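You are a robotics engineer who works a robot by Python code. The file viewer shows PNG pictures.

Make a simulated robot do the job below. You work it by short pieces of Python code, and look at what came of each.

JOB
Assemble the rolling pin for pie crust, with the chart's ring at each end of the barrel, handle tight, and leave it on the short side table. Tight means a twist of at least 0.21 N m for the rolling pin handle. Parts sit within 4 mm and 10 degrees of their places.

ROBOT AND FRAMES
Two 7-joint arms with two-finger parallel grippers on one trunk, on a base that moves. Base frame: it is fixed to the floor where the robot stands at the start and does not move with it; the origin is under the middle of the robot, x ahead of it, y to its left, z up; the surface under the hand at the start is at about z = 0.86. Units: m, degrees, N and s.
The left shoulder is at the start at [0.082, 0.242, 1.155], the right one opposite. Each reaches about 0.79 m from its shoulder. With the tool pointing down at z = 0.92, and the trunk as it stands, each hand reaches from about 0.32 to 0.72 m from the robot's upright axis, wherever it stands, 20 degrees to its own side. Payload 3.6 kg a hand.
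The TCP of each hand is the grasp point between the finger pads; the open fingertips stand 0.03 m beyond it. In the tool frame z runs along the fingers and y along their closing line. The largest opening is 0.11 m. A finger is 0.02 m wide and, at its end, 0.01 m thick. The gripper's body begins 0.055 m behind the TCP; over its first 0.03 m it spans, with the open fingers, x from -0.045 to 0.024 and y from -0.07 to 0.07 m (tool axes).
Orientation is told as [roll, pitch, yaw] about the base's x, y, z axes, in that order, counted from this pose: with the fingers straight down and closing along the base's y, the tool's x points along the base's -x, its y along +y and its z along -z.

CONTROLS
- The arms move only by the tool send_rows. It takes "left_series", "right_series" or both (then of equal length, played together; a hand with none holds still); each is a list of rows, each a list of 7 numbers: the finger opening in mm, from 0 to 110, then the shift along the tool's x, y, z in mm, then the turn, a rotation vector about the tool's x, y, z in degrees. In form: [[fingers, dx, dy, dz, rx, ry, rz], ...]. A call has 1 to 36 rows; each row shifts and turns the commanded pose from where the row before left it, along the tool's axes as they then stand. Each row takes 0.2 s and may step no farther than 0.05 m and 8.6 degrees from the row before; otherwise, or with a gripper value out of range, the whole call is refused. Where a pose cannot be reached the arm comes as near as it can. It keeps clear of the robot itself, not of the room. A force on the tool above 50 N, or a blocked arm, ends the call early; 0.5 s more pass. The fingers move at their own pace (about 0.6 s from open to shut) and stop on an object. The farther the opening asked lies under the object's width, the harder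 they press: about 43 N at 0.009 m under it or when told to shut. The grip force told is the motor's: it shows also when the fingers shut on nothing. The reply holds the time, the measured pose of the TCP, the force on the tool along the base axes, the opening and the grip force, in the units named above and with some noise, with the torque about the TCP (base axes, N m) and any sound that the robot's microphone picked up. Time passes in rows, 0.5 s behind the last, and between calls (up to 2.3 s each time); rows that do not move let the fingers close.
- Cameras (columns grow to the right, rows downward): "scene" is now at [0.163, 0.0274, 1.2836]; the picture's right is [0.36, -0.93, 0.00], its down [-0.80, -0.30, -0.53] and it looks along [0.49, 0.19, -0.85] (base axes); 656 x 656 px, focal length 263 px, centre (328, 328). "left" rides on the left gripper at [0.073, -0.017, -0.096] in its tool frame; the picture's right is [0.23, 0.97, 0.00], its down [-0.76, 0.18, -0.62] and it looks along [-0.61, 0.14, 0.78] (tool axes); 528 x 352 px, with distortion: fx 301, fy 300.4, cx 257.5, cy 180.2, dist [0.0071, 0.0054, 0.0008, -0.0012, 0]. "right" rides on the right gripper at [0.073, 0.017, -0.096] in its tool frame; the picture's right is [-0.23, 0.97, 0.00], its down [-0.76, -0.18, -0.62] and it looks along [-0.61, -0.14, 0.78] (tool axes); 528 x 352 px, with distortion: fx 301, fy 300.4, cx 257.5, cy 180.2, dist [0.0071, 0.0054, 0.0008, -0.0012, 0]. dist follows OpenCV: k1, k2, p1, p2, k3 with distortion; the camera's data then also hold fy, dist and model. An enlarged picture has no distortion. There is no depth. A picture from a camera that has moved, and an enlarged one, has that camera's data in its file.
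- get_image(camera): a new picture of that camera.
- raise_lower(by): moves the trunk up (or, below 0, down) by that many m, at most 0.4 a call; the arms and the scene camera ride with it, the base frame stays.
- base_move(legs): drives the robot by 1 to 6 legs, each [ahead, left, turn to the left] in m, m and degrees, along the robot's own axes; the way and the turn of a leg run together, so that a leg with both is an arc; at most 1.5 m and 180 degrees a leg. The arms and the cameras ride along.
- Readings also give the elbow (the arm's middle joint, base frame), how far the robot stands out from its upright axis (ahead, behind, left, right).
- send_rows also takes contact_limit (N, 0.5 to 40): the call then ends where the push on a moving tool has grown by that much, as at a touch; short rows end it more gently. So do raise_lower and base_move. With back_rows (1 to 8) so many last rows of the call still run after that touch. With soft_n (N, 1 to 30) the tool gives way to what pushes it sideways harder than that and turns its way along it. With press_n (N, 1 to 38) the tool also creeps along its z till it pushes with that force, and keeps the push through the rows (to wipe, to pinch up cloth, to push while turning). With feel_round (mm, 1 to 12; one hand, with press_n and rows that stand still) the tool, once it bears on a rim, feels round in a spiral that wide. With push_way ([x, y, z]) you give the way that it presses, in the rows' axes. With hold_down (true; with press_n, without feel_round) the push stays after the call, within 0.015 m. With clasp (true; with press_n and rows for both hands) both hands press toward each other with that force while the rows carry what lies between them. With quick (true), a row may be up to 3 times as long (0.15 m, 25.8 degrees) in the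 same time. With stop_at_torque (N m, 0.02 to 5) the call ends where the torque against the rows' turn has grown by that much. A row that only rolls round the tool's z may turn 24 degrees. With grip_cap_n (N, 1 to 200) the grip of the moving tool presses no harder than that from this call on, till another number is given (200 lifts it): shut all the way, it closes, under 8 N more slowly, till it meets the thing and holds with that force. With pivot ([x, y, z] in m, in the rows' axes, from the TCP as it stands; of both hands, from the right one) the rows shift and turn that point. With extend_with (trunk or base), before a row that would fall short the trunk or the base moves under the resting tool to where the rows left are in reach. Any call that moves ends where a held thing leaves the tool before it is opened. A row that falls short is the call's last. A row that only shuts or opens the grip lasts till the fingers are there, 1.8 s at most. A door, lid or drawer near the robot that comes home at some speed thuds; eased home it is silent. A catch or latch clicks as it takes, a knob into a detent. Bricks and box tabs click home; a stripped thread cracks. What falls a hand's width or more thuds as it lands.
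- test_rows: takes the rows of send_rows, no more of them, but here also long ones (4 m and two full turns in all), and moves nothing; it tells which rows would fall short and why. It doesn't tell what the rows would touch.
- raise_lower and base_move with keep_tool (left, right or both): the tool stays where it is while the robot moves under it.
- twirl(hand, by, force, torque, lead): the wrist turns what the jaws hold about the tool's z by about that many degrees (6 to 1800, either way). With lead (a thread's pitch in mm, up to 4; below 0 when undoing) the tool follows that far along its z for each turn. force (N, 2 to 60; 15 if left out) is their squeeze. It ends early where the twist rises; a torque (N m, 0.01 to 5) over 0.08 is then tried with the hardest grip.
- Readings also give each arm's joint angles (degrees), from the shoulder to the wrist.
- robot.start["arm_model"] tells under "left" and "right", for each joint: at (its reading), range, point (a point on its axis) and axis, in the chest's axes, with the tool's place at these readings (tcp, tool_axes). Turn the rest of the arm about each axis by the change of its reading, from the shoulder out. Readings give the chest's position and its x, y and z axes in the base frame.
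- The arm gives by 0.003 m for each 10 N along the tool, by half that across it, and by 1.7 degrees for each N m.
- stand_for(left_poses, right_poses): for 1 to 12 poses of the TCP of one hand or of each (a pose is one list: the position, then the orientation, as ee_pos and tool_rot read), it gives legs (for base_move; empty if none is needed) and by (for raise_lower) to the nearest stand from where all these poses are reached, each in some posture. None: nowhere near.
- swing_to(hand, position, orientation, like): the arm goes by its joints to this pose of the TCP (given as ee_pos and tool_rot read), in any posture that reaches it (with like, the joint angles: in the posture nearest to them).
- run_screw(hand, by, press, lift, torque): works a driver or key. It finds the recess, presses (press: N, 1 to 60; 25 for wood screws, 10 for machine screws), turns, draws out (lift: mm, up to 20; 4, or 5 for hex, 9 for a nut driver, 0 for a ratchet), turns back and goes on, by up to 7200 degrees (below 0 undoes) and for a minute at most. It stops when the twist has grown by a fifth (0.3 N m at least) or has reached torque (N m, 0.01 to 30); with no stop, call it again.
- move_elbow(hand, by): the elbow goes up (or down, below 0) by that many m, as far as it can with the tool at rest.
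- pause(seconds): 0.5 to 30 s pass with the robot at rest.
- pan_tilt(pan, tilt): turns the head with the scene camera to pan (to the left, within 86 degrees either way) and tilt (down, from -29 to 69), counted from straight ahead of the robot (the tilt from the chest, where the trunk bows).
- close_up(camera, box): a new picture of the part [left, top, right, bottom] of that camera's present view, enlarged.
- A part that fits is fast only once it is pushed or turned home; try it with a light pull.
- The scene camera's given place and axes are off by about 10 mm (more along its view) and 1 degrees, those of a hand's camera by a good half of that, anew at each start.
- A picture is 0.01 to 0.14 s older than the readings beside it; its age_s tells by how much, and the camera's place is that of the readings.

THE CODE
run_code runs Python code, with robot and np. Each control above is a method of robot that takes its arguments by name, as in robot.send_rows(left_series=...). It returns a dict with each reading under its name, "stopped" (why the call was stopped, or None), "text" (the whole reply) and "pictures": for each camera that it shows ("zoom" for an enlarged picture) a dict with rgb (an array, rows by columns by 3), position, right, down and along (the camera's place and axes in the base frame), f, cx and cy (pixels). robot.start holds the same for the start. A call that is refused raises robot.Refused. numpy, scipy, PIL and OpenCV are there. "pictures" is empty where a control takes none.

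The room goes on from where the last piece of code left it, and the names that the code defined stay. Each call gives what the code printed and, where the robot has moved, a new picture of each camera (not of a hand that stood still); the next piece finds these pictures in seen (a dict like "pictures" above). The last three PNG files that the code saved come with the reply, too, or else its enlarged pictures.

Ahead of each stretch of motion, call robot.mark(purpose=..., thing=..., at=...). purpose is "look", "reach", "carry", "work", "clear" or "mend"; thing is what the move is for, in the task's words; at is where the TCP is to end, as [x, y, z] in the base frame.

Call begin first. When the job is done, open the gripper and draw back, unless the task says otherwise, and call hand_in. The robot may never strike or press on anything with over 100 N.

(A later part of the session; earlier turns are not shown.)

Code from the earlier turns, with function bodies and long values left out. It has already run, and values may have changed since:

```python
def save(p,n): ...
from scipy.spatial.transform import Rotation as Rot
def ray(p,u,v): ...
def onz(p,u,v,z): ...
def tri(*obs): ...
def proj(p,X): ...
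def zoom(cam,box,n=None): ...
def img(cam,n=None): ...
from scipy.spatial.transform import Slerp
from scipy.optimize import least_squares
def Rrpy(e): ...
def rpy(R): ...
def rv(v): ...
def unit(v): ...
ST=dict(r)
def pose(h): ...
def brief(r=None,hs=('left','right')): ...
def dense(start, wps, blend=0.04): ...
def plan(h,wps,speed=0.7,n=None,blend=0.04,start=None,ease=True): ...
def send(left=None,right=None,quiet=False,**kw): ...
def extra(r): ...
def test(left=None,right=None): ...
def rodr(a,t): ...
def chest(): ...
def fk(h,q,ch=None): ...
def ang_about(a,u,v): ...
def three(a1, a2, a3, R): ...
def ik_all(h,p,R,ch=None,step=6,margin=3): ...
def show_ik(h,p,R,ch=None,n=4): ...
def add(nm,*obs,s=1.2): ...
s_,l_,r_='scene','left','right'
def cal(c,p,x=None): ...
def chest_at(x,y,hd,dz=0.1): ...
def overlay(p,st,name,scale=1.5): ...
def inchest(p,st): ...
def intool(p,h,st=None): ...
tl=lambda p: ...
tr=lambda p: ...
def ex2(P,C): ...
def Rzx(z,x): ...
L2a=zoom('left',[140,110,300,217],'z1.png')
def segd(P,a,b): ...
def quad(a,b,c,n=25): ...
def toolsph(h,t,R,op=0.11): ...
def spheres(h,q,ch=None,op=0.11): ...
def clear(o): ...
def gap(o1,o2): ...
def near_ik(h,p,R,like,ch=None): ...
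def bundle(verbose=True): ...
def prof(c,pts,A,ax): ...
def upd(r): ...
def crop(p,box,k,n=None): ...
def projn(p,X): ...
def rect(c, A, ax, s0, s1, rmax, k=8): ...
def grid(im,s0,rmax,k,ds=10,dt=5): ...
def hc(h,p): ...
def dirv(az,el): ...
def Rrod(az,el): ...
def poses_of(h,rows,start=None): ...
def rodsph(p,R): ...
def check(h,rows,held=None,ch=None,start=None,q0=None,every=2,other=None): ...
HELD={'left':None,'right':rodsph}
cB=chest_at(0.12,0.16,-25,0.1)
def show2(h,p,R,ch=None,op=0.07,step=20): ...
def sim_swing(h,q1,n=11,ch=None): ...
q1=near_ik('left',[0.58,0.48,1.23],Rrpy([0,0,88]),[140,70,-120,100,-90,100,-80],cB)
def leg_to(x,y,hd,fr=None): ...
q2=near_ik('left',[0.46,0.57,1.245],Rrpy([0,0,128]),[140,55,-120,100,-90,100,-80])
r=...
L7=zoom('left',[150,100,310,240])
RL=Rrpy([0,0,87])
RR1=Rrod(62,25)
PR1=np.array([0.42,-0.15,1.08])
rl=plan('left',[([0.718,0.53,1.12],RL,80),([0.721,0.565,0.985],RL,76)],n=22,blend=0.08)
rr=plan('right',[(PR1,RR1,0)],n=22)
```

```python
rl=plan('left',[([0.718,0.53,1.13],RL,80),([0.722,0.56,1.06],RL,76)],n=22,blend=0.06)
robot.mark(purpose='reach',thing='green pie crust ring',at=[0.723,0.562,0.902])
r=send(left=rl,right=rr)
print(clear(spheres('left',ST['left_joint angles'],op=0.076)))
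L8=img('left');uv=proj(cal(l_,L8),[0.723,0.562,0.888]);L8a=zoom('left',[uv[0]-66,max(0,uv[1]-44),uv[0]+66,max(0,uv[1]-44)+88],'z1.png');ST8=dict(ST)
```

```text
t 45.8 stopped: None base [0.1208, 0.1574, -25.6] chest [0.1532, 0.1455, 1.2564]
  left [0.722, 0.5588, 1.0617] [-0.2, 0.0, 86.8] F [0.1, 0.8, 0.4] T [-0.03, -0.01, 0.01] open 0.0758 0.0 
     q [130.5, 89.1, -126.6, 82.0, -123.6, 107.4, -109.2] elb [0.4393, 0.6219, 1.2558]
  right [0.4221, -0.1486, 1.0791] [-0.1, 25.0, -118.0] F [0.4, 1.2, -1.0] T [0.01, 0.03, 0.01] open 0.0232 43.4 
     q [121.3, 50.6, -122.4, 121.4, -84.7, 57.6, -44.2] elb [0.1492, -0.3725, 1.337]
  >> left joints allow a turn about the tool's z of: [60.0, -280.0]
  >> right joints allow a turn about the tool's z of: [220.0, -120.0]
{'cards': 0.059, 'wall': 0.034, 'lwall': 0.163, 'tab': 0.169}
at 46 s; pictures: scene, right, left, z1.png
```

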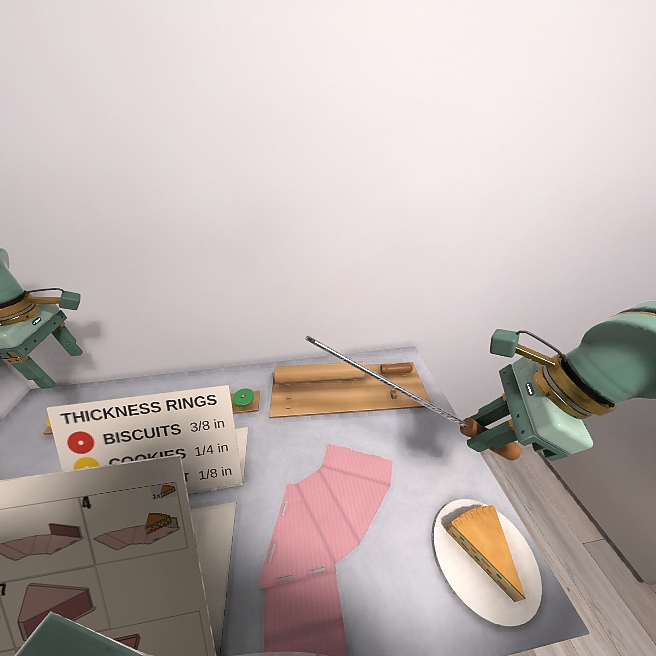

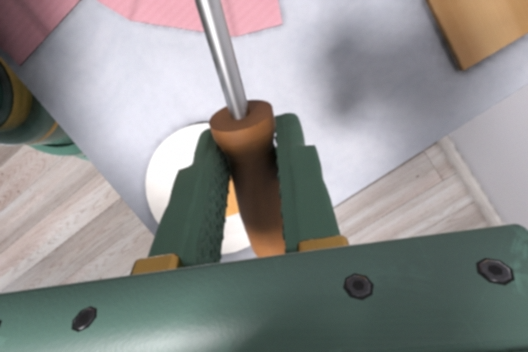

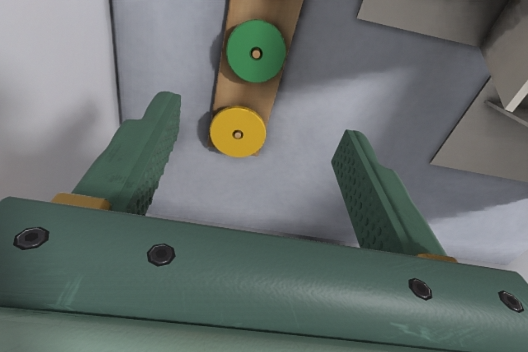

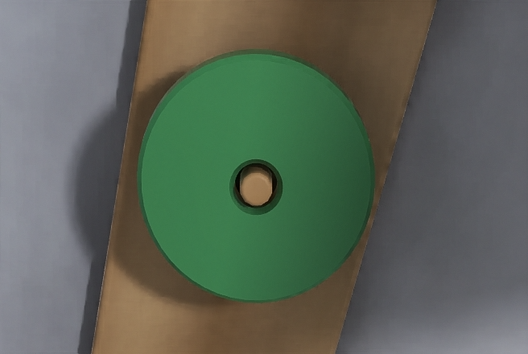

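```python
def fkpose(h):
    t,R,_,_=fk(h,ST[h+'_joint angles']);return t,R
p,R=pose('left');e=onz(hc(l_,L8a),256,186,p[2]-0.889);print(e,p+R@e,onz(cal(l_,L8a),256,186,0.889))
G=(p+R@e+onz(cal(l_,L8a),256,186,0.889))/2;G[2]=0.935
rl=plan('left',[(G,RL,72)],speed=0.5);check('left',rl);check('left',plan('left',[(G-[0,0,.032],RL,72)],speed=0.5),every=20);test(left=rl)
r=send(left=rl);print(clear(spheres('left',ST['left_joint angles'],op=0.076)))
L9a=zoom('left',[160,60,360,194],'z1.png');ST9=dict(ST)
```

```text
[-0.0047 -0.0018  0.1727] [0.7246 0.5634 0.889 ] [0.724  0.5635 0.889 ]
0 [0.722 0.559 1.055] [  56   89  -52   82 -125  108 -109] [0.44 0.62 1.25] [0.059, 0.033, 0.163, 0.163] 0.314
2 [0.723 0.56  1.019] [  45   88  -46   81 -122  100 -106] [0.44 0.62 1.24] [0.056, 0.033, 0.165, 0.127] 0.314
4 [0.724 0.562 0.977] [  42   86  -49   78 -119   93 -104] [0.45 0.62 1.23] [0.037, 0.032, 0.169, 0.085] 0.314
6 [0.724 0.563 0.942] [  44   83  -56   75 -116   86 -102] [0.45 0.61 1.22] [0.036, 0.031, 0.174, 0.05] 0.314
7 [0.724 0.563 0.935] [  42   83  -54   75 -116   86 -102] [0.45 0.61 1.21] [0.033, 0.031, 0.175, 0.043] 0.314
0 [0.722 0.559 1.054] [  54   89  -50   82 -125  108 -109] [0.44 0.62 1.25] [0.059, 0.034, 0.163, 0.162] 0.314
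8 [0.724 0.563 0.903] [  37   79  -51   71 -117   82 -102] [0.46 0.6  1.2 ] [0.014, 0.031, 0.182, 0.011] 0.314
every row is in reach
t 47.7 stopped: None base [0.1208, 0.1574, -25.6] chest [0.1535, 0.1454, 1.2557]
  left [0.7236, 0.5631, 0.9345] [0.1, -0.1, 87.3] F [0.0, -0.5, -0.5] T [-0.03, 0.01, -0.03] open 0.0728 0.1 
     q [100.6, 83.0, -121.9, 74.8, -103.3, 76.2, -98.9] elb [0.4648, 0.6031, 1.2394]
  >> left joints allow a turn about the tool's z of: [70.0, -270.0]
{'cards': 0.038, 'wall': 0.031, 'lwall': 0.18, 'tab': 0.043}
at 48 s; pictures: scene, left, z1.png
```

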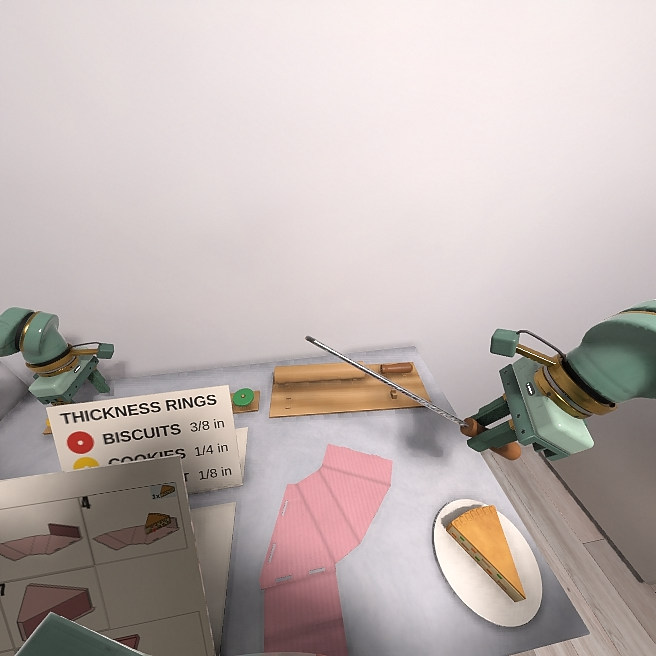

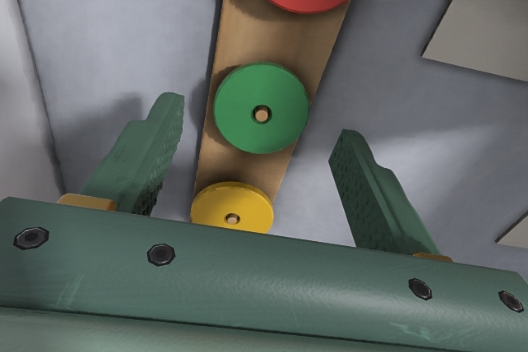

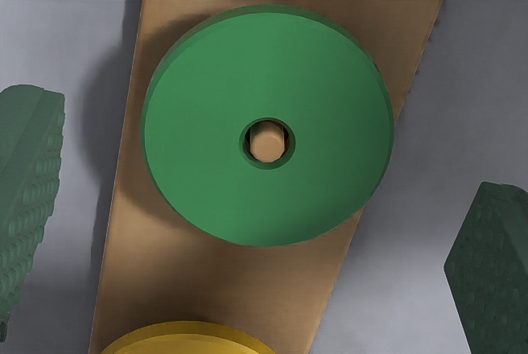

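```python
print(tri((cal(l_,L8a),256,186.5),(cal(l_,L9a),267,143),(cal(l_,L2a),176,145),(cal(l_,L7),187,198)))
for zc in (0.884,0.888,0.892):
    o=[]
    for pp,st,a_,b_,c_ in ((L8a,ST8,(137,176),(376,176),(256,186.5)),(L9a,ST9,(141,130),(395,130),(267,143))):
        c=hc(l_,pp);z=st['left_ee_pos'][2]-zc;o+=[round(np.linalg.norm(onz(c,*a_,z+.001)-onz(c,*b_,z+.001))*1000,2),onz(c,*c_,z)]
    print(zc,o)
c=hc(l_,L9a);print(onz(c,65,93,.03),onz(c,482,181,.03),onz(c,443,267,.03))
```

```text
(array([0.7242, 0.5652, 0.8822]), [0.0005, 0.0014, 0.0009, 0.0011])
0.884 [np.float64(51.86), array([-0.0062, -0.0014,  0.1777]), np.float64(50.72), array([-0.0009,  0.0002,  0.0505])]
0.888 [np.float64(51.1), array([-0.0051, -0.0017,  0.1737]), np.float64(49.34), array([ 0.001 , -0.0003,  0.0465])]
0.892 [np.float64(50.35), array([-0.004 , -0.0019,  0.1697]), np.float64(47.97), array([ 0.0029, -0.0008,  0.0425])]
[ 0.0101 -0.037   0.03  ] [0.0102 0.0367 0.03  ] [-0.009   0.0368  0.03  ]
at 48 s; pictures: none, as the robot has not moved
```

```python
rows=[[70,-0.3,0,6,0,0,0],[66,-0.3,0,10,0,0,0],[62,0,0,9,0,0,0],[62,0,0,5.5,0,0,0],[62,0,0,3,0,0,0]]
r=send(left=rows)
if abs(r['left_wrist_force'][2])<3:
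    r=send(left=[[0,0,0,0,0,0,0]]*2,grip_cap_n=25)
    La=zoom('left',[160,80,360,214])
    robot.mark(purpose='carry',thing='green pie crust ring',at=[0.545,0.085,1.185])
    r=send(left=[[0,0,0,-d_,0,0,0] for d_ in (2,4,6,8,8,4)])
    Lb=zoom('left',[160,80,360,214]);save(np.hstack([La['rgb'],Lb['rgb']]),'z1.png')
T1=zoom('scene',[280,300,390,410],'z2.png');T2=zoom('scene',[410,370,520,480],'z3.png')
```

```text
t 49.2 stopped: None base [0.1208, 0.1574, -25.6] chest [0.1535, 0.1454, 1.2557]
  left [0.725, 0.5651, 0.9018] [0.0, -0.1, 87.3] F [-0.3, -0.7, -1.0] T [0.02, -0.01, -0.01] open 0.0619 0.1 
     q [94.3, 80.1, -122.5, 71.1, -97.1, 68.7, -98.4] elb [0.4746, 0.5963, 1.2375]
  >> left joints allow a turn about the tool's z of: [70.0, -270.0]
t 50.1 stopped: None base [0.1208, 0.1574, -25.6] chest [0.1533, 0.1453, 1.2557]
  left [0.7251, 0.565, 0.9022] [0.0, -0.1, 87.3] F [0.5, 0.4, 1.2] T [0.0, -0.04, 0.04] open 0.0506 23.9 
     q [94.3, 80.1, -122.5, 71.1, -97.1, 68.7, -98.3] elb [0.4746, 0.5963, 1.2375]
  >> left joints allow a turn about the tool's z of: [70.0, -270.0]
t 51.7 stopped: None base [0.1208, 0.1574, -25.6] chest [0.1534, 0.1454, 1.2557]
  left [0.7248, 0.564, 0.934] [0.1, -0.1, 87.3] F [-0.8, 0.1, 0.4] T [-0.02, -0.01, -0.01] open 0.0506 23.9 
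     q [99.2, 83.0, -120.5, 74.5, -103.3, 76.3, -99.1] elb [0.4621, 0.6052, 1.2455]
  >> left joints allow a turn about the tool's z of: [70.0, -270.0]
at 52 s; pictures: scene, left, z1.png, z2.png, z3.png
```

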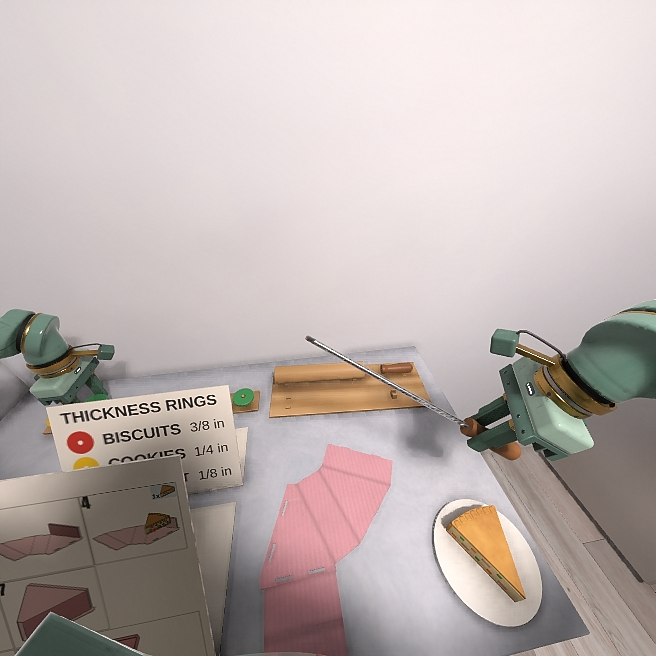

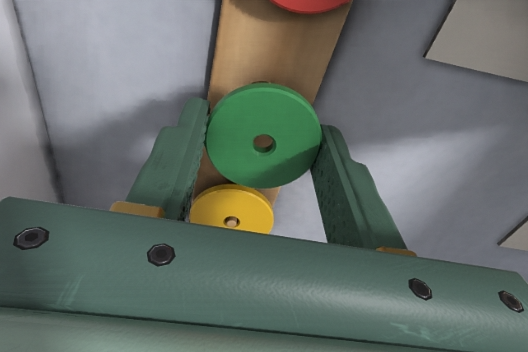

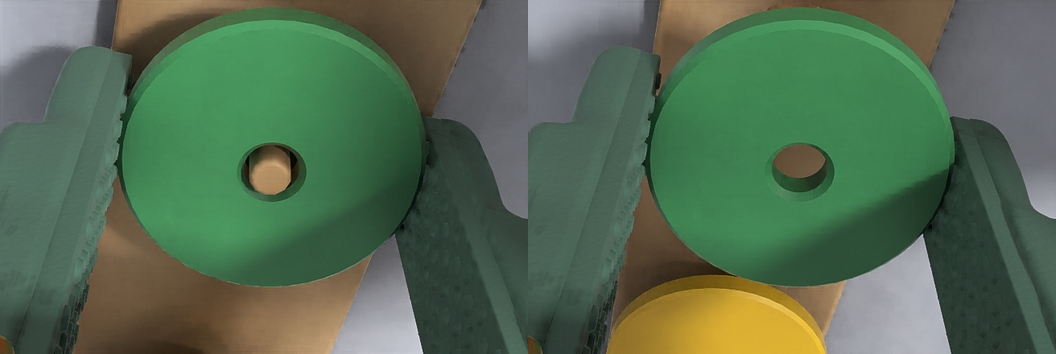

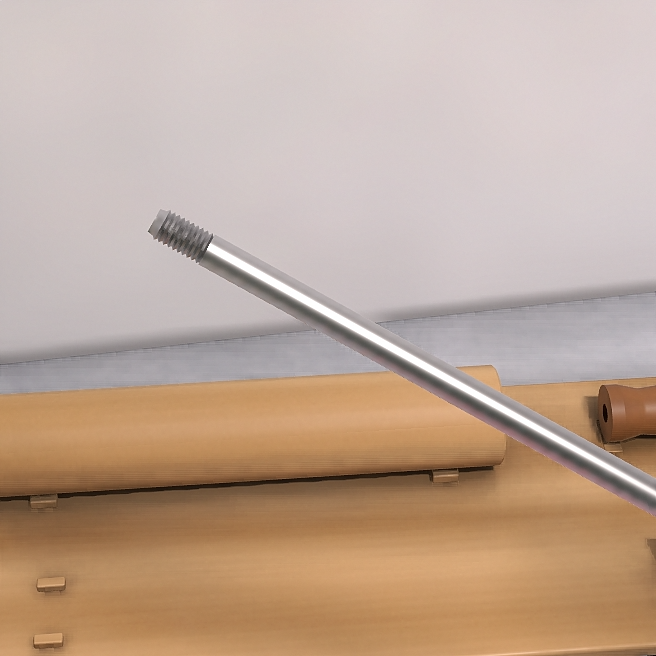

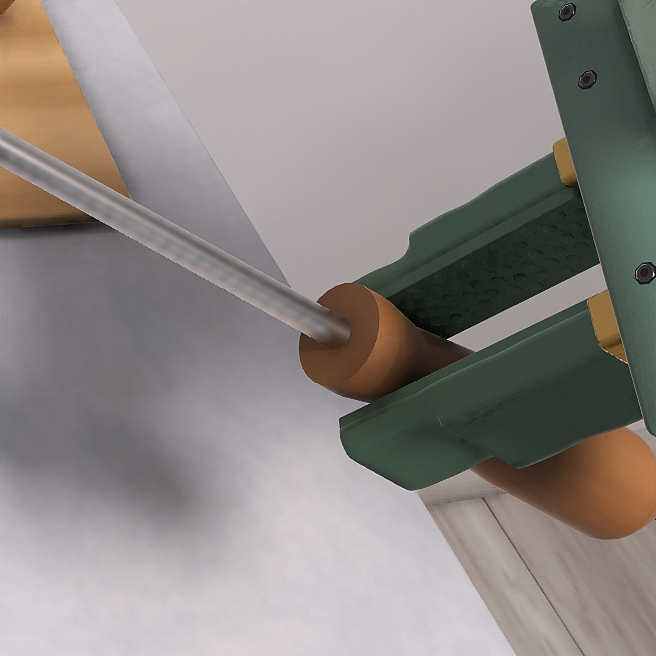

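```python
p,R=pose('right');ROOT=np.array([0.0205,0,0.0175]);TIP=ROOT+[0.264,0,0]
print(proj(cal(s_,T1),p+R@TIP),proj(cal(s_,T2),p+R@ROOT))
def snap(c,u,v,X): o,d=ray(c,u,v);return o+d*((X-o)@d)
tp=snap(cal(s_,T1),154,220,p+R@TIP);rt=snap(cal(s_,T2),339,333,p+R@ROOT);print(R.T@(tp-p),R.T@(rt-p))
c=hc(l_,Lb)
for z in (0.014,0.017,0.02): print(z,onz(c,272,172,z),np.linalg.norm(onz(c,118,152,z+.001)-onz(c,427,160,z+.001)))
d=R[:,0];tip=p+R@TIP;view=unit(tip-cal(s_,T1)['position']);xl=np.cross(view,d);xl*=np.sign(xl[2]);RI=Rzx(-d,xl);print(tip,d,RI)
PI=tip+d*(0.024+0.05)
pl,Rl=pose('left');Rm=Slerp([0,1],Rot.from_matrix([Rl,RI]))(0.25).as_matrix()
rl=plan('left',[(pl+[-0.005,-0.04,0.13],Rl,0),([0.66,0.33,1.17],Rm,0),(PI,RI,0)],speed=0.8,blend=0.08);print(len(rl))
check('left',rl);test(left=rl)
```

```text
[157.3192 211.4319] [337.6649 330.7843]
[ 0.2842 -0.0015  0.019 ] [ 0.0201 -0.0004  0.0175]
0.014 [ 0.0026 -0.0003  0.014 ] 0.049811848746906424
0.017 [0.0008 0.0002 0.017 ] 0.05115887801428528
0.02 [-0.001   0.0007  0.02  ] 0.05250590728166413
[0.5466 0.0856 1.1835] [0.4255 0.8002 0.4226] [[ 0.4852 -0.7639 -0.4255]
 [-0.5959  0.0672 -0.8002]
 [ 0.6398  0.6419 -0.4226]]
21
0 [0.725 0.564 0.935] [ 101   83 -122   75 -103   76  -99] [0.46 0.6  1.24] [0.038, 0.031, 0.181, 0.043] 0.313
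2 [0.723 0.553 0.971] [ 114   85 -129   79 -109   84  -99] [0.46 0.61 1.25] [0.03, 0.032, 0.174, 0.079] 0.313
4 [0.72  0.529 1.044] [ 127   87 -128   86 -120  102 -101] [0.45 0.62 1.26] [0.065, 0.034, 0.168, 0.152] 0.313
6 [0.705 0.475 1.091] [ 129   85 -122   92 -120  113  -97] [0.45 0.61 1.27] [0.077, 0.044, 0.173, 0.198] 0.313
8 [0.684 0.409 1.127] [ 129   81 -118   97 -113  116  -87] [0.47 0.6  1.28] [0.08, 0.058, 0.185, 0.234] 0.275
10 [0.664 0.344 1.161] [ 126   76 -110  100 -105  116  -76] [0.49 0.58 1.3 ] [0.1, 0.072, 0.203, 0.269] 0.237
12 [0.643 0.291 1.179] [ 126   73 -110  101  -89  108  -66] [0.5  0.57 1.31] [0.112, 0.086, 0.214, 0.288] 0.197
14 [0.621 0.242 1.191] [ 123   72 -109  103  -73   96  -56] [0.5  0.57 1.3 ] [0.111, 0.092, 0.22, 0.301] 0.14
16 [0.6   0.193 1.203] [ 120   70 -108  106  -56   81  -49] [0.51 0.56 1.3 ] [0.109, 0.102, 0.226, 0.315] 0.084
18 [0.581 0.151 1.213] [ 117   69 -108  110  -42   67  -45] [0.52 0.55 1.3 ] [0.106, 0.115, 0.234, 0.315] 0.041
20 [0.578 0.145 1.215] [ 117   68 -108  110  -40   65  -45] [0.52 0.55 1.3 ] [0.105, 0.117, 0.236, 0.314] 0.036
every row is in reach
at 52 s; pictures: scene
```

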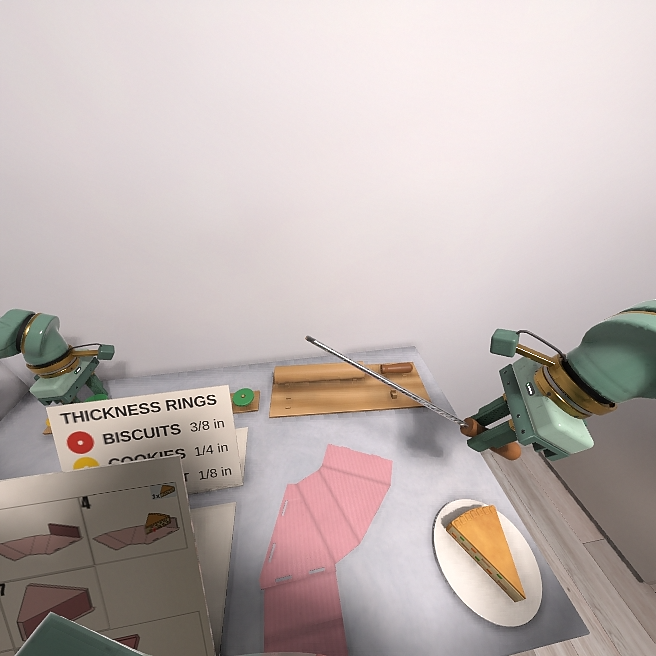

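```python
PI=tip+d*(0.024+0.025)
rl=plan('left',[(pl+[-0.005,-0.04,0.13],Rl,0),([0.66,0.33,1.17],Rm,0),(PI+0.03*d,RI,0),(PI,RI,0)],speed=0.8,blend=0.08)
robot.mark(purpose='carry',thing='green pie crust ring',at=list(map(float,tip-0.035*d)))
r=send(left=rl)
Lc=zoom('left',[150,0,420,181],'z1.png');T3=zoom('scene',[235,275,345,385],'z2.png')
```

```text
t 56.4 stopped: None base [0.1208, 0.1574, -25.6] chest [0.1538, 0.1448, 1.2581]
  left [0.5637, 0.1264, 1.2041] [56.6, 39.8, 129.0] F [0.1, -0.3, -0.5] T [-0.02, 0.0, 0.01] open 0.0506 23.4 
     q [98.9, 67.2, -89.2, 113.0, -48.6, 62.6, -36.8] elb [0.5277, 0.5416, 1.2673]
  >> left joints allow a turn about the tool's z of: [140.0, -240.0]
at 56 s; pictures: scene, left, z1.png, z2.png
```

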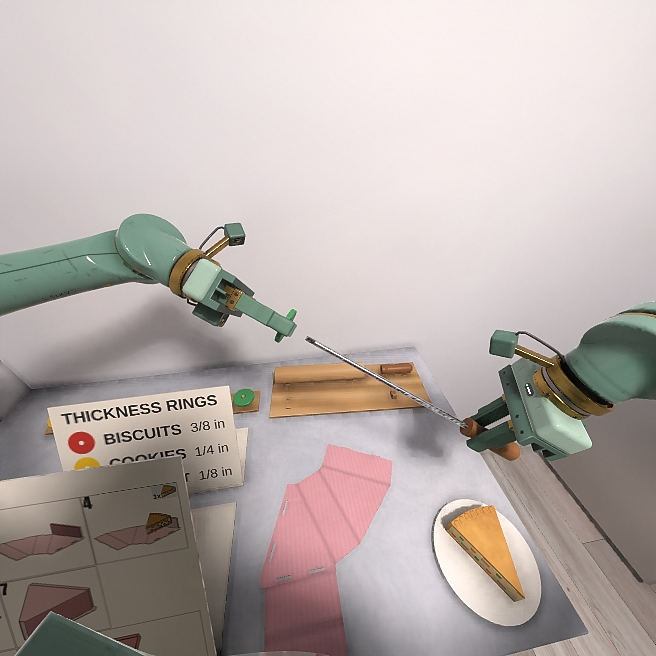

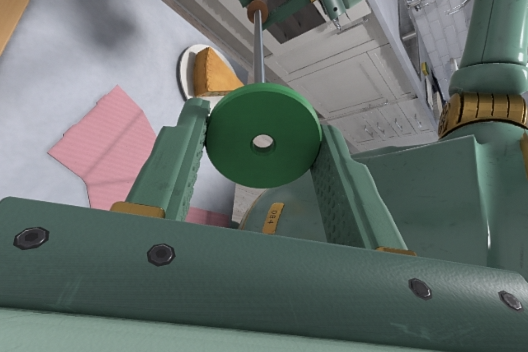

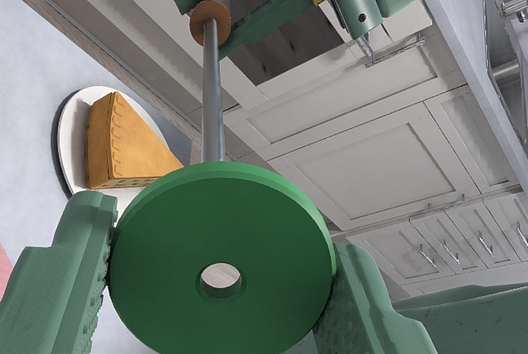

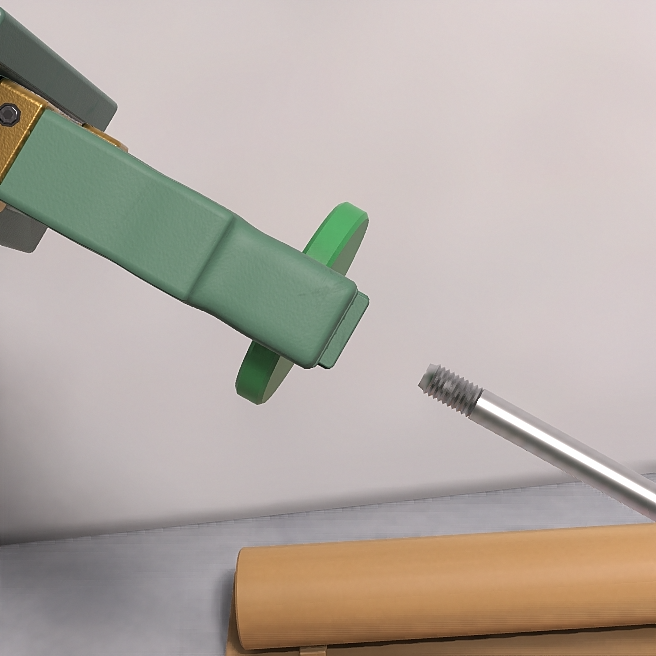

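```python
Ld=zoom('left',[200,0,332,88]);
def plane(c,a,b): o,d1=ray(c,*a);_,d2=ray(c,*b);n=unit(np.cross(d1,d2));return n,n@o
def anchor(c,u,v,X):
    q=dict(c);q['position']=c['position']+(np.array(X)-snap(c,u,v,np.array(X)));return q
def line_at(pls,k,val):
    e=np.zeros(3);e[k]=1;return np.linalg.solve(np.array([pls[0][0],pls[1][0],e]),[pls[0][1],pls[1][1],val])
RC=np.array([0.0011,0.0001,0.0245]);cs_=anchor(intool(cal(s_,T3),'left'),312.5,310,RC)
pls=[plane(cs_,(423,376),(656,501)),plane(hc(l_,Lc),(213.5,160),(210.5,20))]
for z in (0.05,0.1,0.31): print(line_at(pls,2,z))
print(snap(cs_,423,376,line_at(pls,2,0.05)),onz(hc(l_,Lc),221,280,0.0165))
ez=np.array([0,0,1.])
i1=grid(rect(cs_,RC,ez,-15,85,30),-15,30,8);i2=grid(rect(hc(l_,Ld),RC,ez,40,140,15)*1.5,40,15,8)
save(np.vstack([i1,i2]),'z1.png');print(unit(np.cross(ez,RC-cs_['position'])),unit(np.cross(ez,RC-hc(l_,Ld)['position'])))
```

```text
[ 0.0002 -0.0008  0.05  ]
[ 0.0013 -0.001   0.1   ]
[ 0.0056 -0.0021  0.31  ]
[ 0.0003 -0.0008  0.0542] [ 0.002  -0.0001  0.0165]
[ 1.     -0.0088  0.    ] [-0.2636 -0.9646  0.    ]
at 56 s; pictures: z1.png
```

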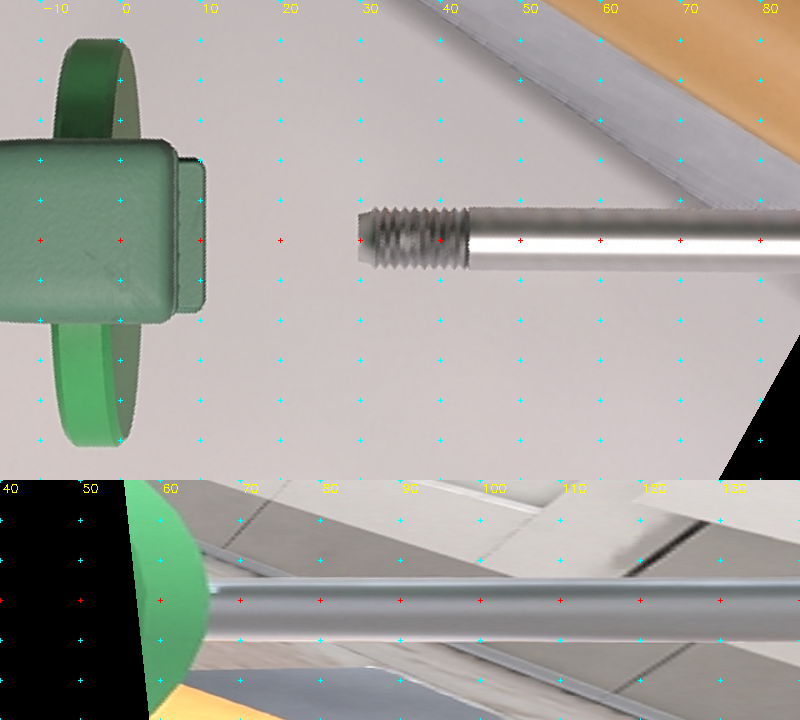

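```python
rows=[[0,-0.6,-0.85,4,0,0,0]]+[[0,0,0,5,0,0,0]]*7+[[0,0.06,-0.02,5,0,0,0]]*8
r=send(left=rows,contact_limit=3);brief(r,['right'])
Lc2=zoom('left',[150,60,420,241],'z1.png');T4=zoom('scene',[260,280,400,420],'z2.png')
```

```text
t 60.0 stopped: None base [0.1208, 0.1574, -25.6] chest [0.1537, 0.1448, 1.2581]
  left [0.5341, 0.064, 1.1707] [56.6, 39.8, 129.0] F [-0.1, 0.5, -0.1] T [-0.01, 0.0, -0.01] open 0.0506 23.4 
     q [95.3, 58.2, -91.1, 116.4, -51.6, 47.7, -27.0] elb [0.5516, 0.496, 1.2543]
  >> left joints allow a turn about the tool's z of: [150.0, -250.0]
t 60.0 stopped: None base [0.1208, 0.1574, -25.6] chest [0.1537, 0.1448, 1.2581]
  right [0.4221, -0.1487, 1.079] [-0.1, 25.0, -118.0] F [0.2, 0.6, -1.2] T [-0.05, 0.02, -0.01] open 0.0232 42.9 
     q [121.1, 50.5, -122.4, 121.4, -84.8, 57.4, -44.2] elb [0.1541, -0.3727, 1.3382]
at 60 s; pictures: scene, left, z1.png, z2.png
```

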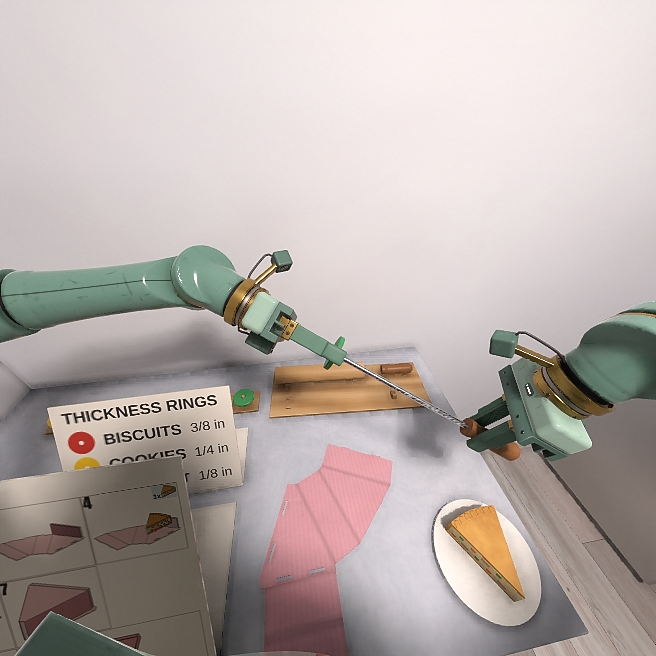

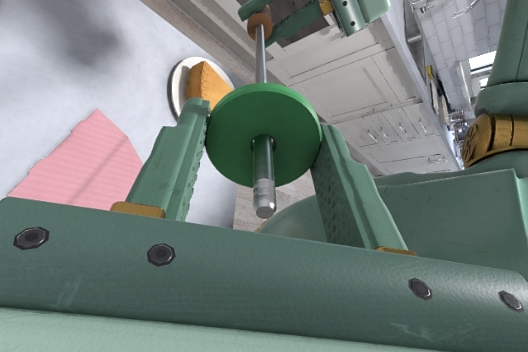

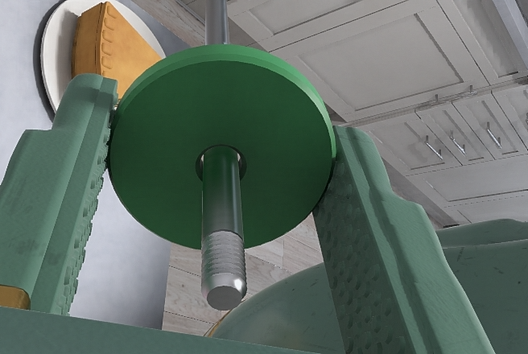

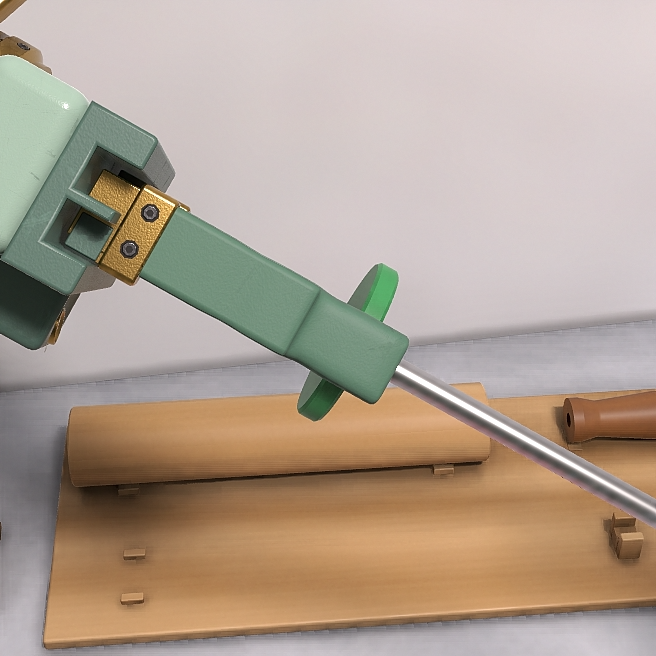

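```python
c=cal(s_,T4)
for zc in (0.887,0.890):
    BL=onz(c,68,446,zc);BR=onz(c,487,421,zc);print(BL,BR,np.linalg.norm(BL-BR),unit(BR-BL),prof(c,[(75,406),(75,486),(480,383),(480,461)],BL,unit(BR-BL)))
print('wall',onz(c,0,374,.858),onz(c,620,318,.858))
BM=(BL+BR)/2;bax=unit(BR-BL)
RB=Rzx(dirv(-6.7,-86),bax);print(RB)
GB=BM-RB[:,2]*0.014
pl,Rl=pose('left');pr,Rr=pose('right')
rl0=[[72,0,0,0,0,0,0]]
rl=plan('left',[(pl-Rl[:,2]*0.085,Rl,72),(GB-RB[:,2]*0.17+[-0.02,0.03,0],Slerp([0,1],Rot.from_matrix([Rl,RB]))(0.85).as_matrix(),72),(GB-RB[:,2]*0.07,RB,72)],n=25,blend=0.05,start=(pl,Rl,72))
PR2=np.array([0.48,-0.07,1.07]);RR2=Rrod(60,90)
rr=[[0]*7]*5+plan('right',[(PR2,RR2,0)],n=21)
rl=rl0+rl
check('left',rl);check('right',rr,every=3);test(left=rl,right=rr)
```

```text
[0.7573 0.1619 0.887 ] [ 0.729  -0.0775  0.887 ] 0.24112089776107024 [-0.1173 -0.9931  0.    ] [[4.6, 22.3], [3.5, -22.5], [238.7, 22.0], [235.1, -22.5]]
[0.7545 0.1616 0.89  ] [ 0.7264 -0.0765  0.89  ] 0.23976340462587145 [-0.1173 -0.9931  0.    ] [[4.6, 22.2], [3.5, -22.4], [237.3, 21.9], [233.8, -22.3]]
wall [0.8541 0.2056 0.858 ] [ 0.826  -0.2022  0.858 ]
[[-0.1173 -0.9907  0.0693]
 [-0.9931  0.117  -0.0081]
 [-0.     -0.0698 -0.9976]]
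0 [0.534 0.064 1.171] [ 96  58 -92 116 -50  48 -28] [0.55 0.5  1.26] [0.081, 0.158, 0.287, 0.263] 0.011
2 [0.537 0.069 1.174] [ 96  59 -92 116 -50  49 -29] [0.55 0.5  1.26] [0.082, 0.156, 0.282, 0.266] 0.018
4 [0.557 0.106 1.193] [ 97  65 -88 114 -50  58 -34] [0.54 0.53 1.26] [0.083, 0.137, 0.257, 0.285] 0.025
6 [0.578 0.128 1.199] [ 97  66 -86 110 -54  67 -37] [0.53 0.53 1.26] [0.084, 0.118, 0.251, 0.291] 0.028
8 [0.598 0.12  1.18 ] [ 98  61 -87 105 -64  74 -38] [0.55 0.51 1.27] [0.086, 0.101, 0.274, 0.273] 0.006
10 [0.618 0.112 1.16 ] [102  56 -93  99 -70  77 -41] [0.56 0.49 1.28] [0.094, 0.087, 0.298, 0.255] 0.016
12 [0.638 0.103 1.141] [105  50 -97  94 -76  81 -44] [0.57 0.46 1.29] [0.098, 0.075, 0.325, 0.237] 0.042
14 [0.658 0.095 1.121] [ 106   45 -101   89  -82   83  -47] [0.58 0.43 1.3 ] [0.101, 0.064, 0.354, 0.22] 0.055
16 [0.679 0.086 1.102] [ 107   39 -104   84  -89   86  -49] [0.58 0.4  1.3 ] [0.103, 0.048, 0.384, 0.204] 0.057
18 [0.699 0.078 1.082] [ 108   33 -110   78  -92   86  -51] [0.58 0.37 1.31] [0.107, 0.033, 0.415, 0.187] 0.066
20 [0.715 0.066 1.047] [ 106   26 -114   72  -95   83  -52] [0.58 0.33 1.3 ] [0.103, 0.022, 0.415, 0.155] 0.085
22 [0.728 0.051 0.999] [ 102   20 -118   64  -96   79  -52] [0.58 0.3  1.28] [0.091, 0.013, 0.415, 0.105] 0.091
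24 [0.734 0.043 0.975] [  99   16 -119   59  -98   78  -53] [0.58 0.28 1.26] [0.083, 0.009, 0.415, 0.08] 0.08
25 [0.735 0.043 0.974] [  99   16 -119   59  -98   78  -53] [0.58 0.28 1.26] [0.082, 0.008, 0.415, 0.079] 0.08
0 [ 0.422 -0.149  1.079] [ 122   50 -123  121  -84   57  -44] [ 0.15 -0.37  1.34] [0.198, 0.276, 0.748, 0.163] 0.011
3 [ 0.422 -0.149  1.079] [ 122   50 -123  121  -84   57  -44] [ 0.15 -0.37  1.34] [0.198, 0.276, 0.748, 0.163] 0.011
6 [ 0.425 -0.145  1.079] [ 122   51 -124  121  -81   53  -46] [ 0.15 -0.37  1.34] [0.204, 0.276, 0.75, 0.16] 0.009
9 [ 0.434 -0.132  1.077] [ 113   55 -118  121  -76   46  -50] [ 0.14 -0.38  1.31] [0.229, 0.278, 0.76, 0.152] 0.017
12 [ 0.443 -0.12   1.076] [ 103   57 -110  120  -70   40  -56] [ 0.13 -0.39  1.27] [0.256, 0.283, 0.777, 0.145] 0.036
15 [ 0.453 -0.107  1.074] [  91   58 -102  118  -60   35  -67] [ 0.13 -0.39  1.24] [0.278, 0.291, 0.8, 0.14] 0.056
18 [ 0.462 -0.095  1.073] [ 79  58 -93 116 -47  31 -82] [ 0.13 -0.38  1.2 ] [0.293, 0.302, 0.827, 0.136] 0.069
21 [ 0.471 -0.082  1.071] [ 64  55 -80 113 -38  32 -96] [ 0.12 -0.37  1.16] [0.3, 0.308, 0.852, 0.135] 0.08
24 [ 0.479 -0.071  1.07 ] [  52   50  -69  109  -33   36 -107] [ 0.12 -0.35  1.11] [0.291, 0.3, 0.852, 0.136] 0.087
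25 [ 0.48 -0.07  1.07] [  52   50  -70  108  -30   36 -109] [ 0.12 -0.35  1.11] [0.288, 0.299, 0.852, 0.136] 0.088
every row is in reach
at 60 s; pictures: scene
```

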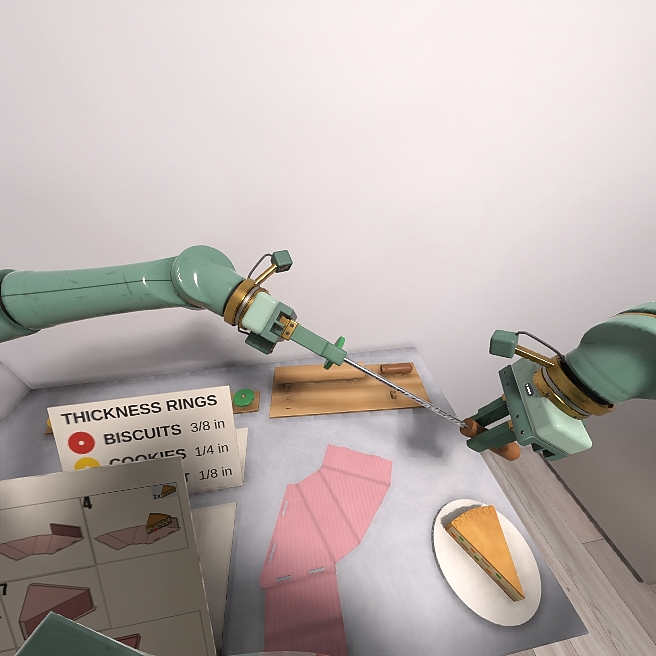

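```python
def both(rl,rr):
    o=[]
    for (a,Ra,oa),(b,Rb,ob) in zip(poses_of('left',rl),poses_of('right',rr)):
        o.append(gap(toolsph('left',a,Ra,max(oa,.03))+(HELD['left'](a,Ra) if HELD['left'] else []),toolsph('right',b,Rb,max(ob,.023))+(HELD['right'](b,Rb) if HELD['right'] else [])))
    return np.array(o)
rl=rl0+plan('left',[(pl-Rl[:,2]*0.10,Rl,72),(GB-RB[:,2]*0.17+[-0.02,0.05,0],Slerp([0,1],Rot.from_matrix([Rl,RB]))(0.85).as_matrix(),72),(GB-RB[:,2]*0.07,RB,72)],n=25,blend=0.05,start=(pl,Rl,72))
g_=both(rl,rr);print(g_)
if g_.min()>0.008:
    robot.mark(purpose='clear',thing='green pie crust ring',at=list(map(float,pl-Rl[:,2]*0.1)))
    r=send(left=rl0,quiet=True)
    robot.mark(purpose='reach',thing='barrel',at=list(map(float,GB)))
    r=send(left=rl[1:],right=rr[1:])
    L10=img('left');ST10=dict(ST)
```

```text
[0.011 0.012 0.019 0.025 0.025 0.033 0.033 0.026 0.035 0.055 0.08  0.093
 0.102 0.115 0.129 0.145 0.159 0.17  0.177 0.183 0.188 0.188 0.175 0.166
 0.161 0.16 ]
t 66.0 stopped: None base [0.1208, 0.1574, -25.6] chest [0.153, 0.1452, 1.2574]
  left [0.7317, 0.042, 0.9714] [-3.8, 0.2, 83.3] F [-0.6, 0.7, 0.5] T [0.01, -0.04, 0.02] open 0.0723 0.1 
     q [98.1, 16.1, -117.3, 59.1, -99.0, 79.0, -53.1] elb [0.5773, 0.2781, 1.259]
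  right [0.4788, -0.0706, 1.0691] [50.8, 89.8, -69.5] F [-0.1, 0.9, -0.8] T [-0.04, -0.01, 0.02] open 0.0232 42.6 
     q [53.4, 50.5, -72.0, 108.8, -27.7, 34.9, -111.3] elb [0.1252, -0.354, 1.1145]
  >> left joints allow a turn about the tool's z of: [120.0, -230.0]
  >> right joints allow a turn about the tool's z of: [350.0, -80.0]
at 66 s; pictures: scene, right, left
```

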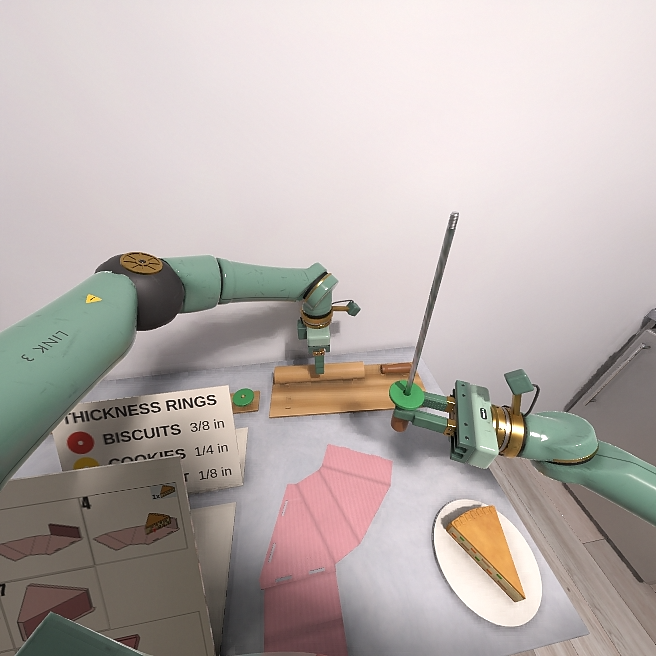

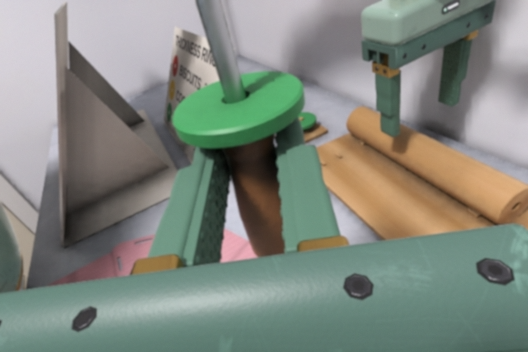

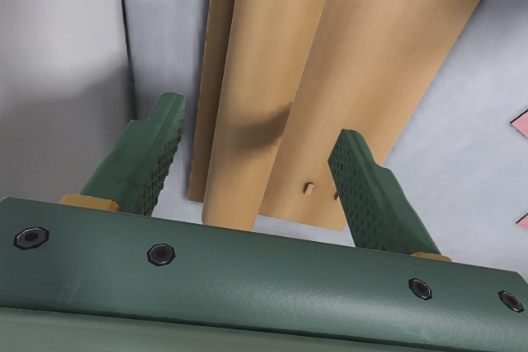

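```python
def cylfit(c,pts,rad,x0,free=(0,1,2,3)):
    x0=np.array(x0,float)
    def f(v):
        x=x0.copy();x[list(free)]=v;A=np.array([0,x[0],x[1]]);a=unit([1,x[2],x[3]])
        return [1000*(abs((ray(c,*q)[0]-A)@unit(np.cross(a,ray(c,*q)[1])))-rad) for q in pts]
    so=least_squares(f,x0[list(free)],x_scale=0.01,loss='soft_l1',f_scale=0.2);x=x0.copy();x[list(free)]=so.x;return x,np.round(so.fun,2)
print(cylfit(hc(l_,L10),[(235,0),(216,130),(203,210),(325,0),(290,108),(258,213)],0.02225,[0,0,.084,0,0],(0,1,2)))
L10a=zoom('left',[100,0,440,228]);c=hc(l_,L10a);ex=np.array([1.,0,0])
save(grid(rect(c,np.array([0,-0.002,.084]),ex,-130,30,32,6),-130,32,6),'z1.png');print(unit(np.cross(ex,np.array([0,0,.084])-c['position'])))
zoom('right',[440,170,528,229],'z2.png');
```

```text
(array([-0.0009,  0.0839, -0.0064,  0.    ,  0.    ]), array([ 0.12, -0.37,  0.08,  0.17, -0.5 ,  0.06]))
[ 0.     -0.9949  0.1011]
at 66 s; pictures: z1.png, z2.png
```

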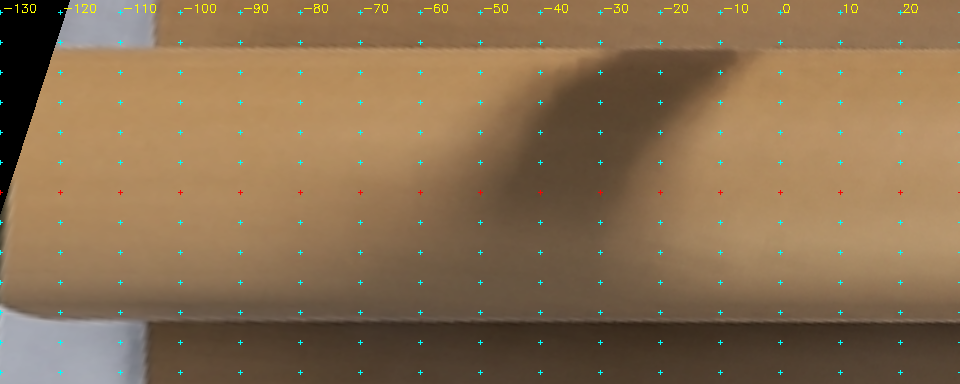

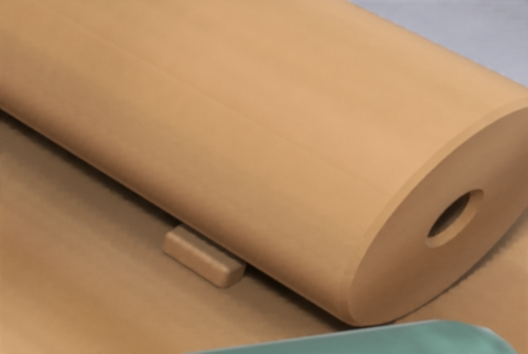

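```python
rows=[[70,0,-0.2,5,0,0,0],[68,0,-0.3,13,0,0,0],[66,0,-0.3,17,0,0,0],[62,0,0,15,0,0,0],[62,0,0,11,0,0,0],[62,0,0,6,0,0,0]]
r=send(left=rows)
if abs(r['left_wrist_force'][2])<3:
    r=send(left=[[0,0,0,0,0,0,0]]*3,grip_cap_n=200)
    La=img('left');STB=dict(ST)
    robot.mark(purpose='carry',thing='barrel',at=[0.495,-0.04,1.215])
    r=send(left=[[0,0,0.1*d_,-d_,0,0,0] for d_ in (2,4,6,8,8,4)])
    Lb=img('left');save(np.hstack([La['rgb'],Lb['rgb']]),'z1.png')
T5=zoom('scene',[395,170,505,280],'z2.png');T6=zoom('scene',[360,330,470,440],'z3.png')
```

```text
t 67.5 stopped: None base [0.1208, 0.1574, -25.6] chest [0.1532, 0.1452, 1.2574]
  left [0.7389, 0.0428, 0.9061] [-3.6, 0.1, 83.3] F [-0.2, 0.7, -0.5] T [-0.04, 0.01, 0.06] open 0.0626 0.1 
     q [89.4, 12.2, -117.0, 48.7, -98.8, 74.1, -55.9] elb [0.5684, 0.2582, 1.2106]
  >> left joints allow a turn about the tool's z of: [110.0, -230.0]
t 69.1 stopped: None base [0.1208, 0.1574, -25.6] chest [0.1533, 0.1452, 1.2574]
  left [0.739, 0.0427, 0.9064] [-4.0, 0.2, 83.3] F [1.1, 1.1, -0.5] T [-0.06, 0.01, -0.02] open 0.0443 43.0 
     q [89.6, 12.4, -117.0, 49.3, -99.1, 73.7, -55.2] elb [0.5697, 0.2596, 1.2091]
  >> left joints allow a turn about the tool's z of: [110.0, -230.0]
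t 70.7 stopped: None base [0.1208, 0.1574, -25.6] chest [0.1532, 0.1453, 1.2574]
  left [0.7319, 0.0431, 0.9385] [-3.9, 0.3, 83.3] F [0.5, 0.0, -1.8] T [0.02, 0.0, 0.02] open 0.0443 43.2 
     q [94.2, 15.1, -117.3, 56.4, -99.7, 76.0, -52.5] elb [0.5772, 0.2698, 1.2375]
  >> left joints allow a turn about the tool's z of: [120.0, -230.0]
at 71 s; pictures: scene, right, left, z1.png, z2.png, z3.png
```

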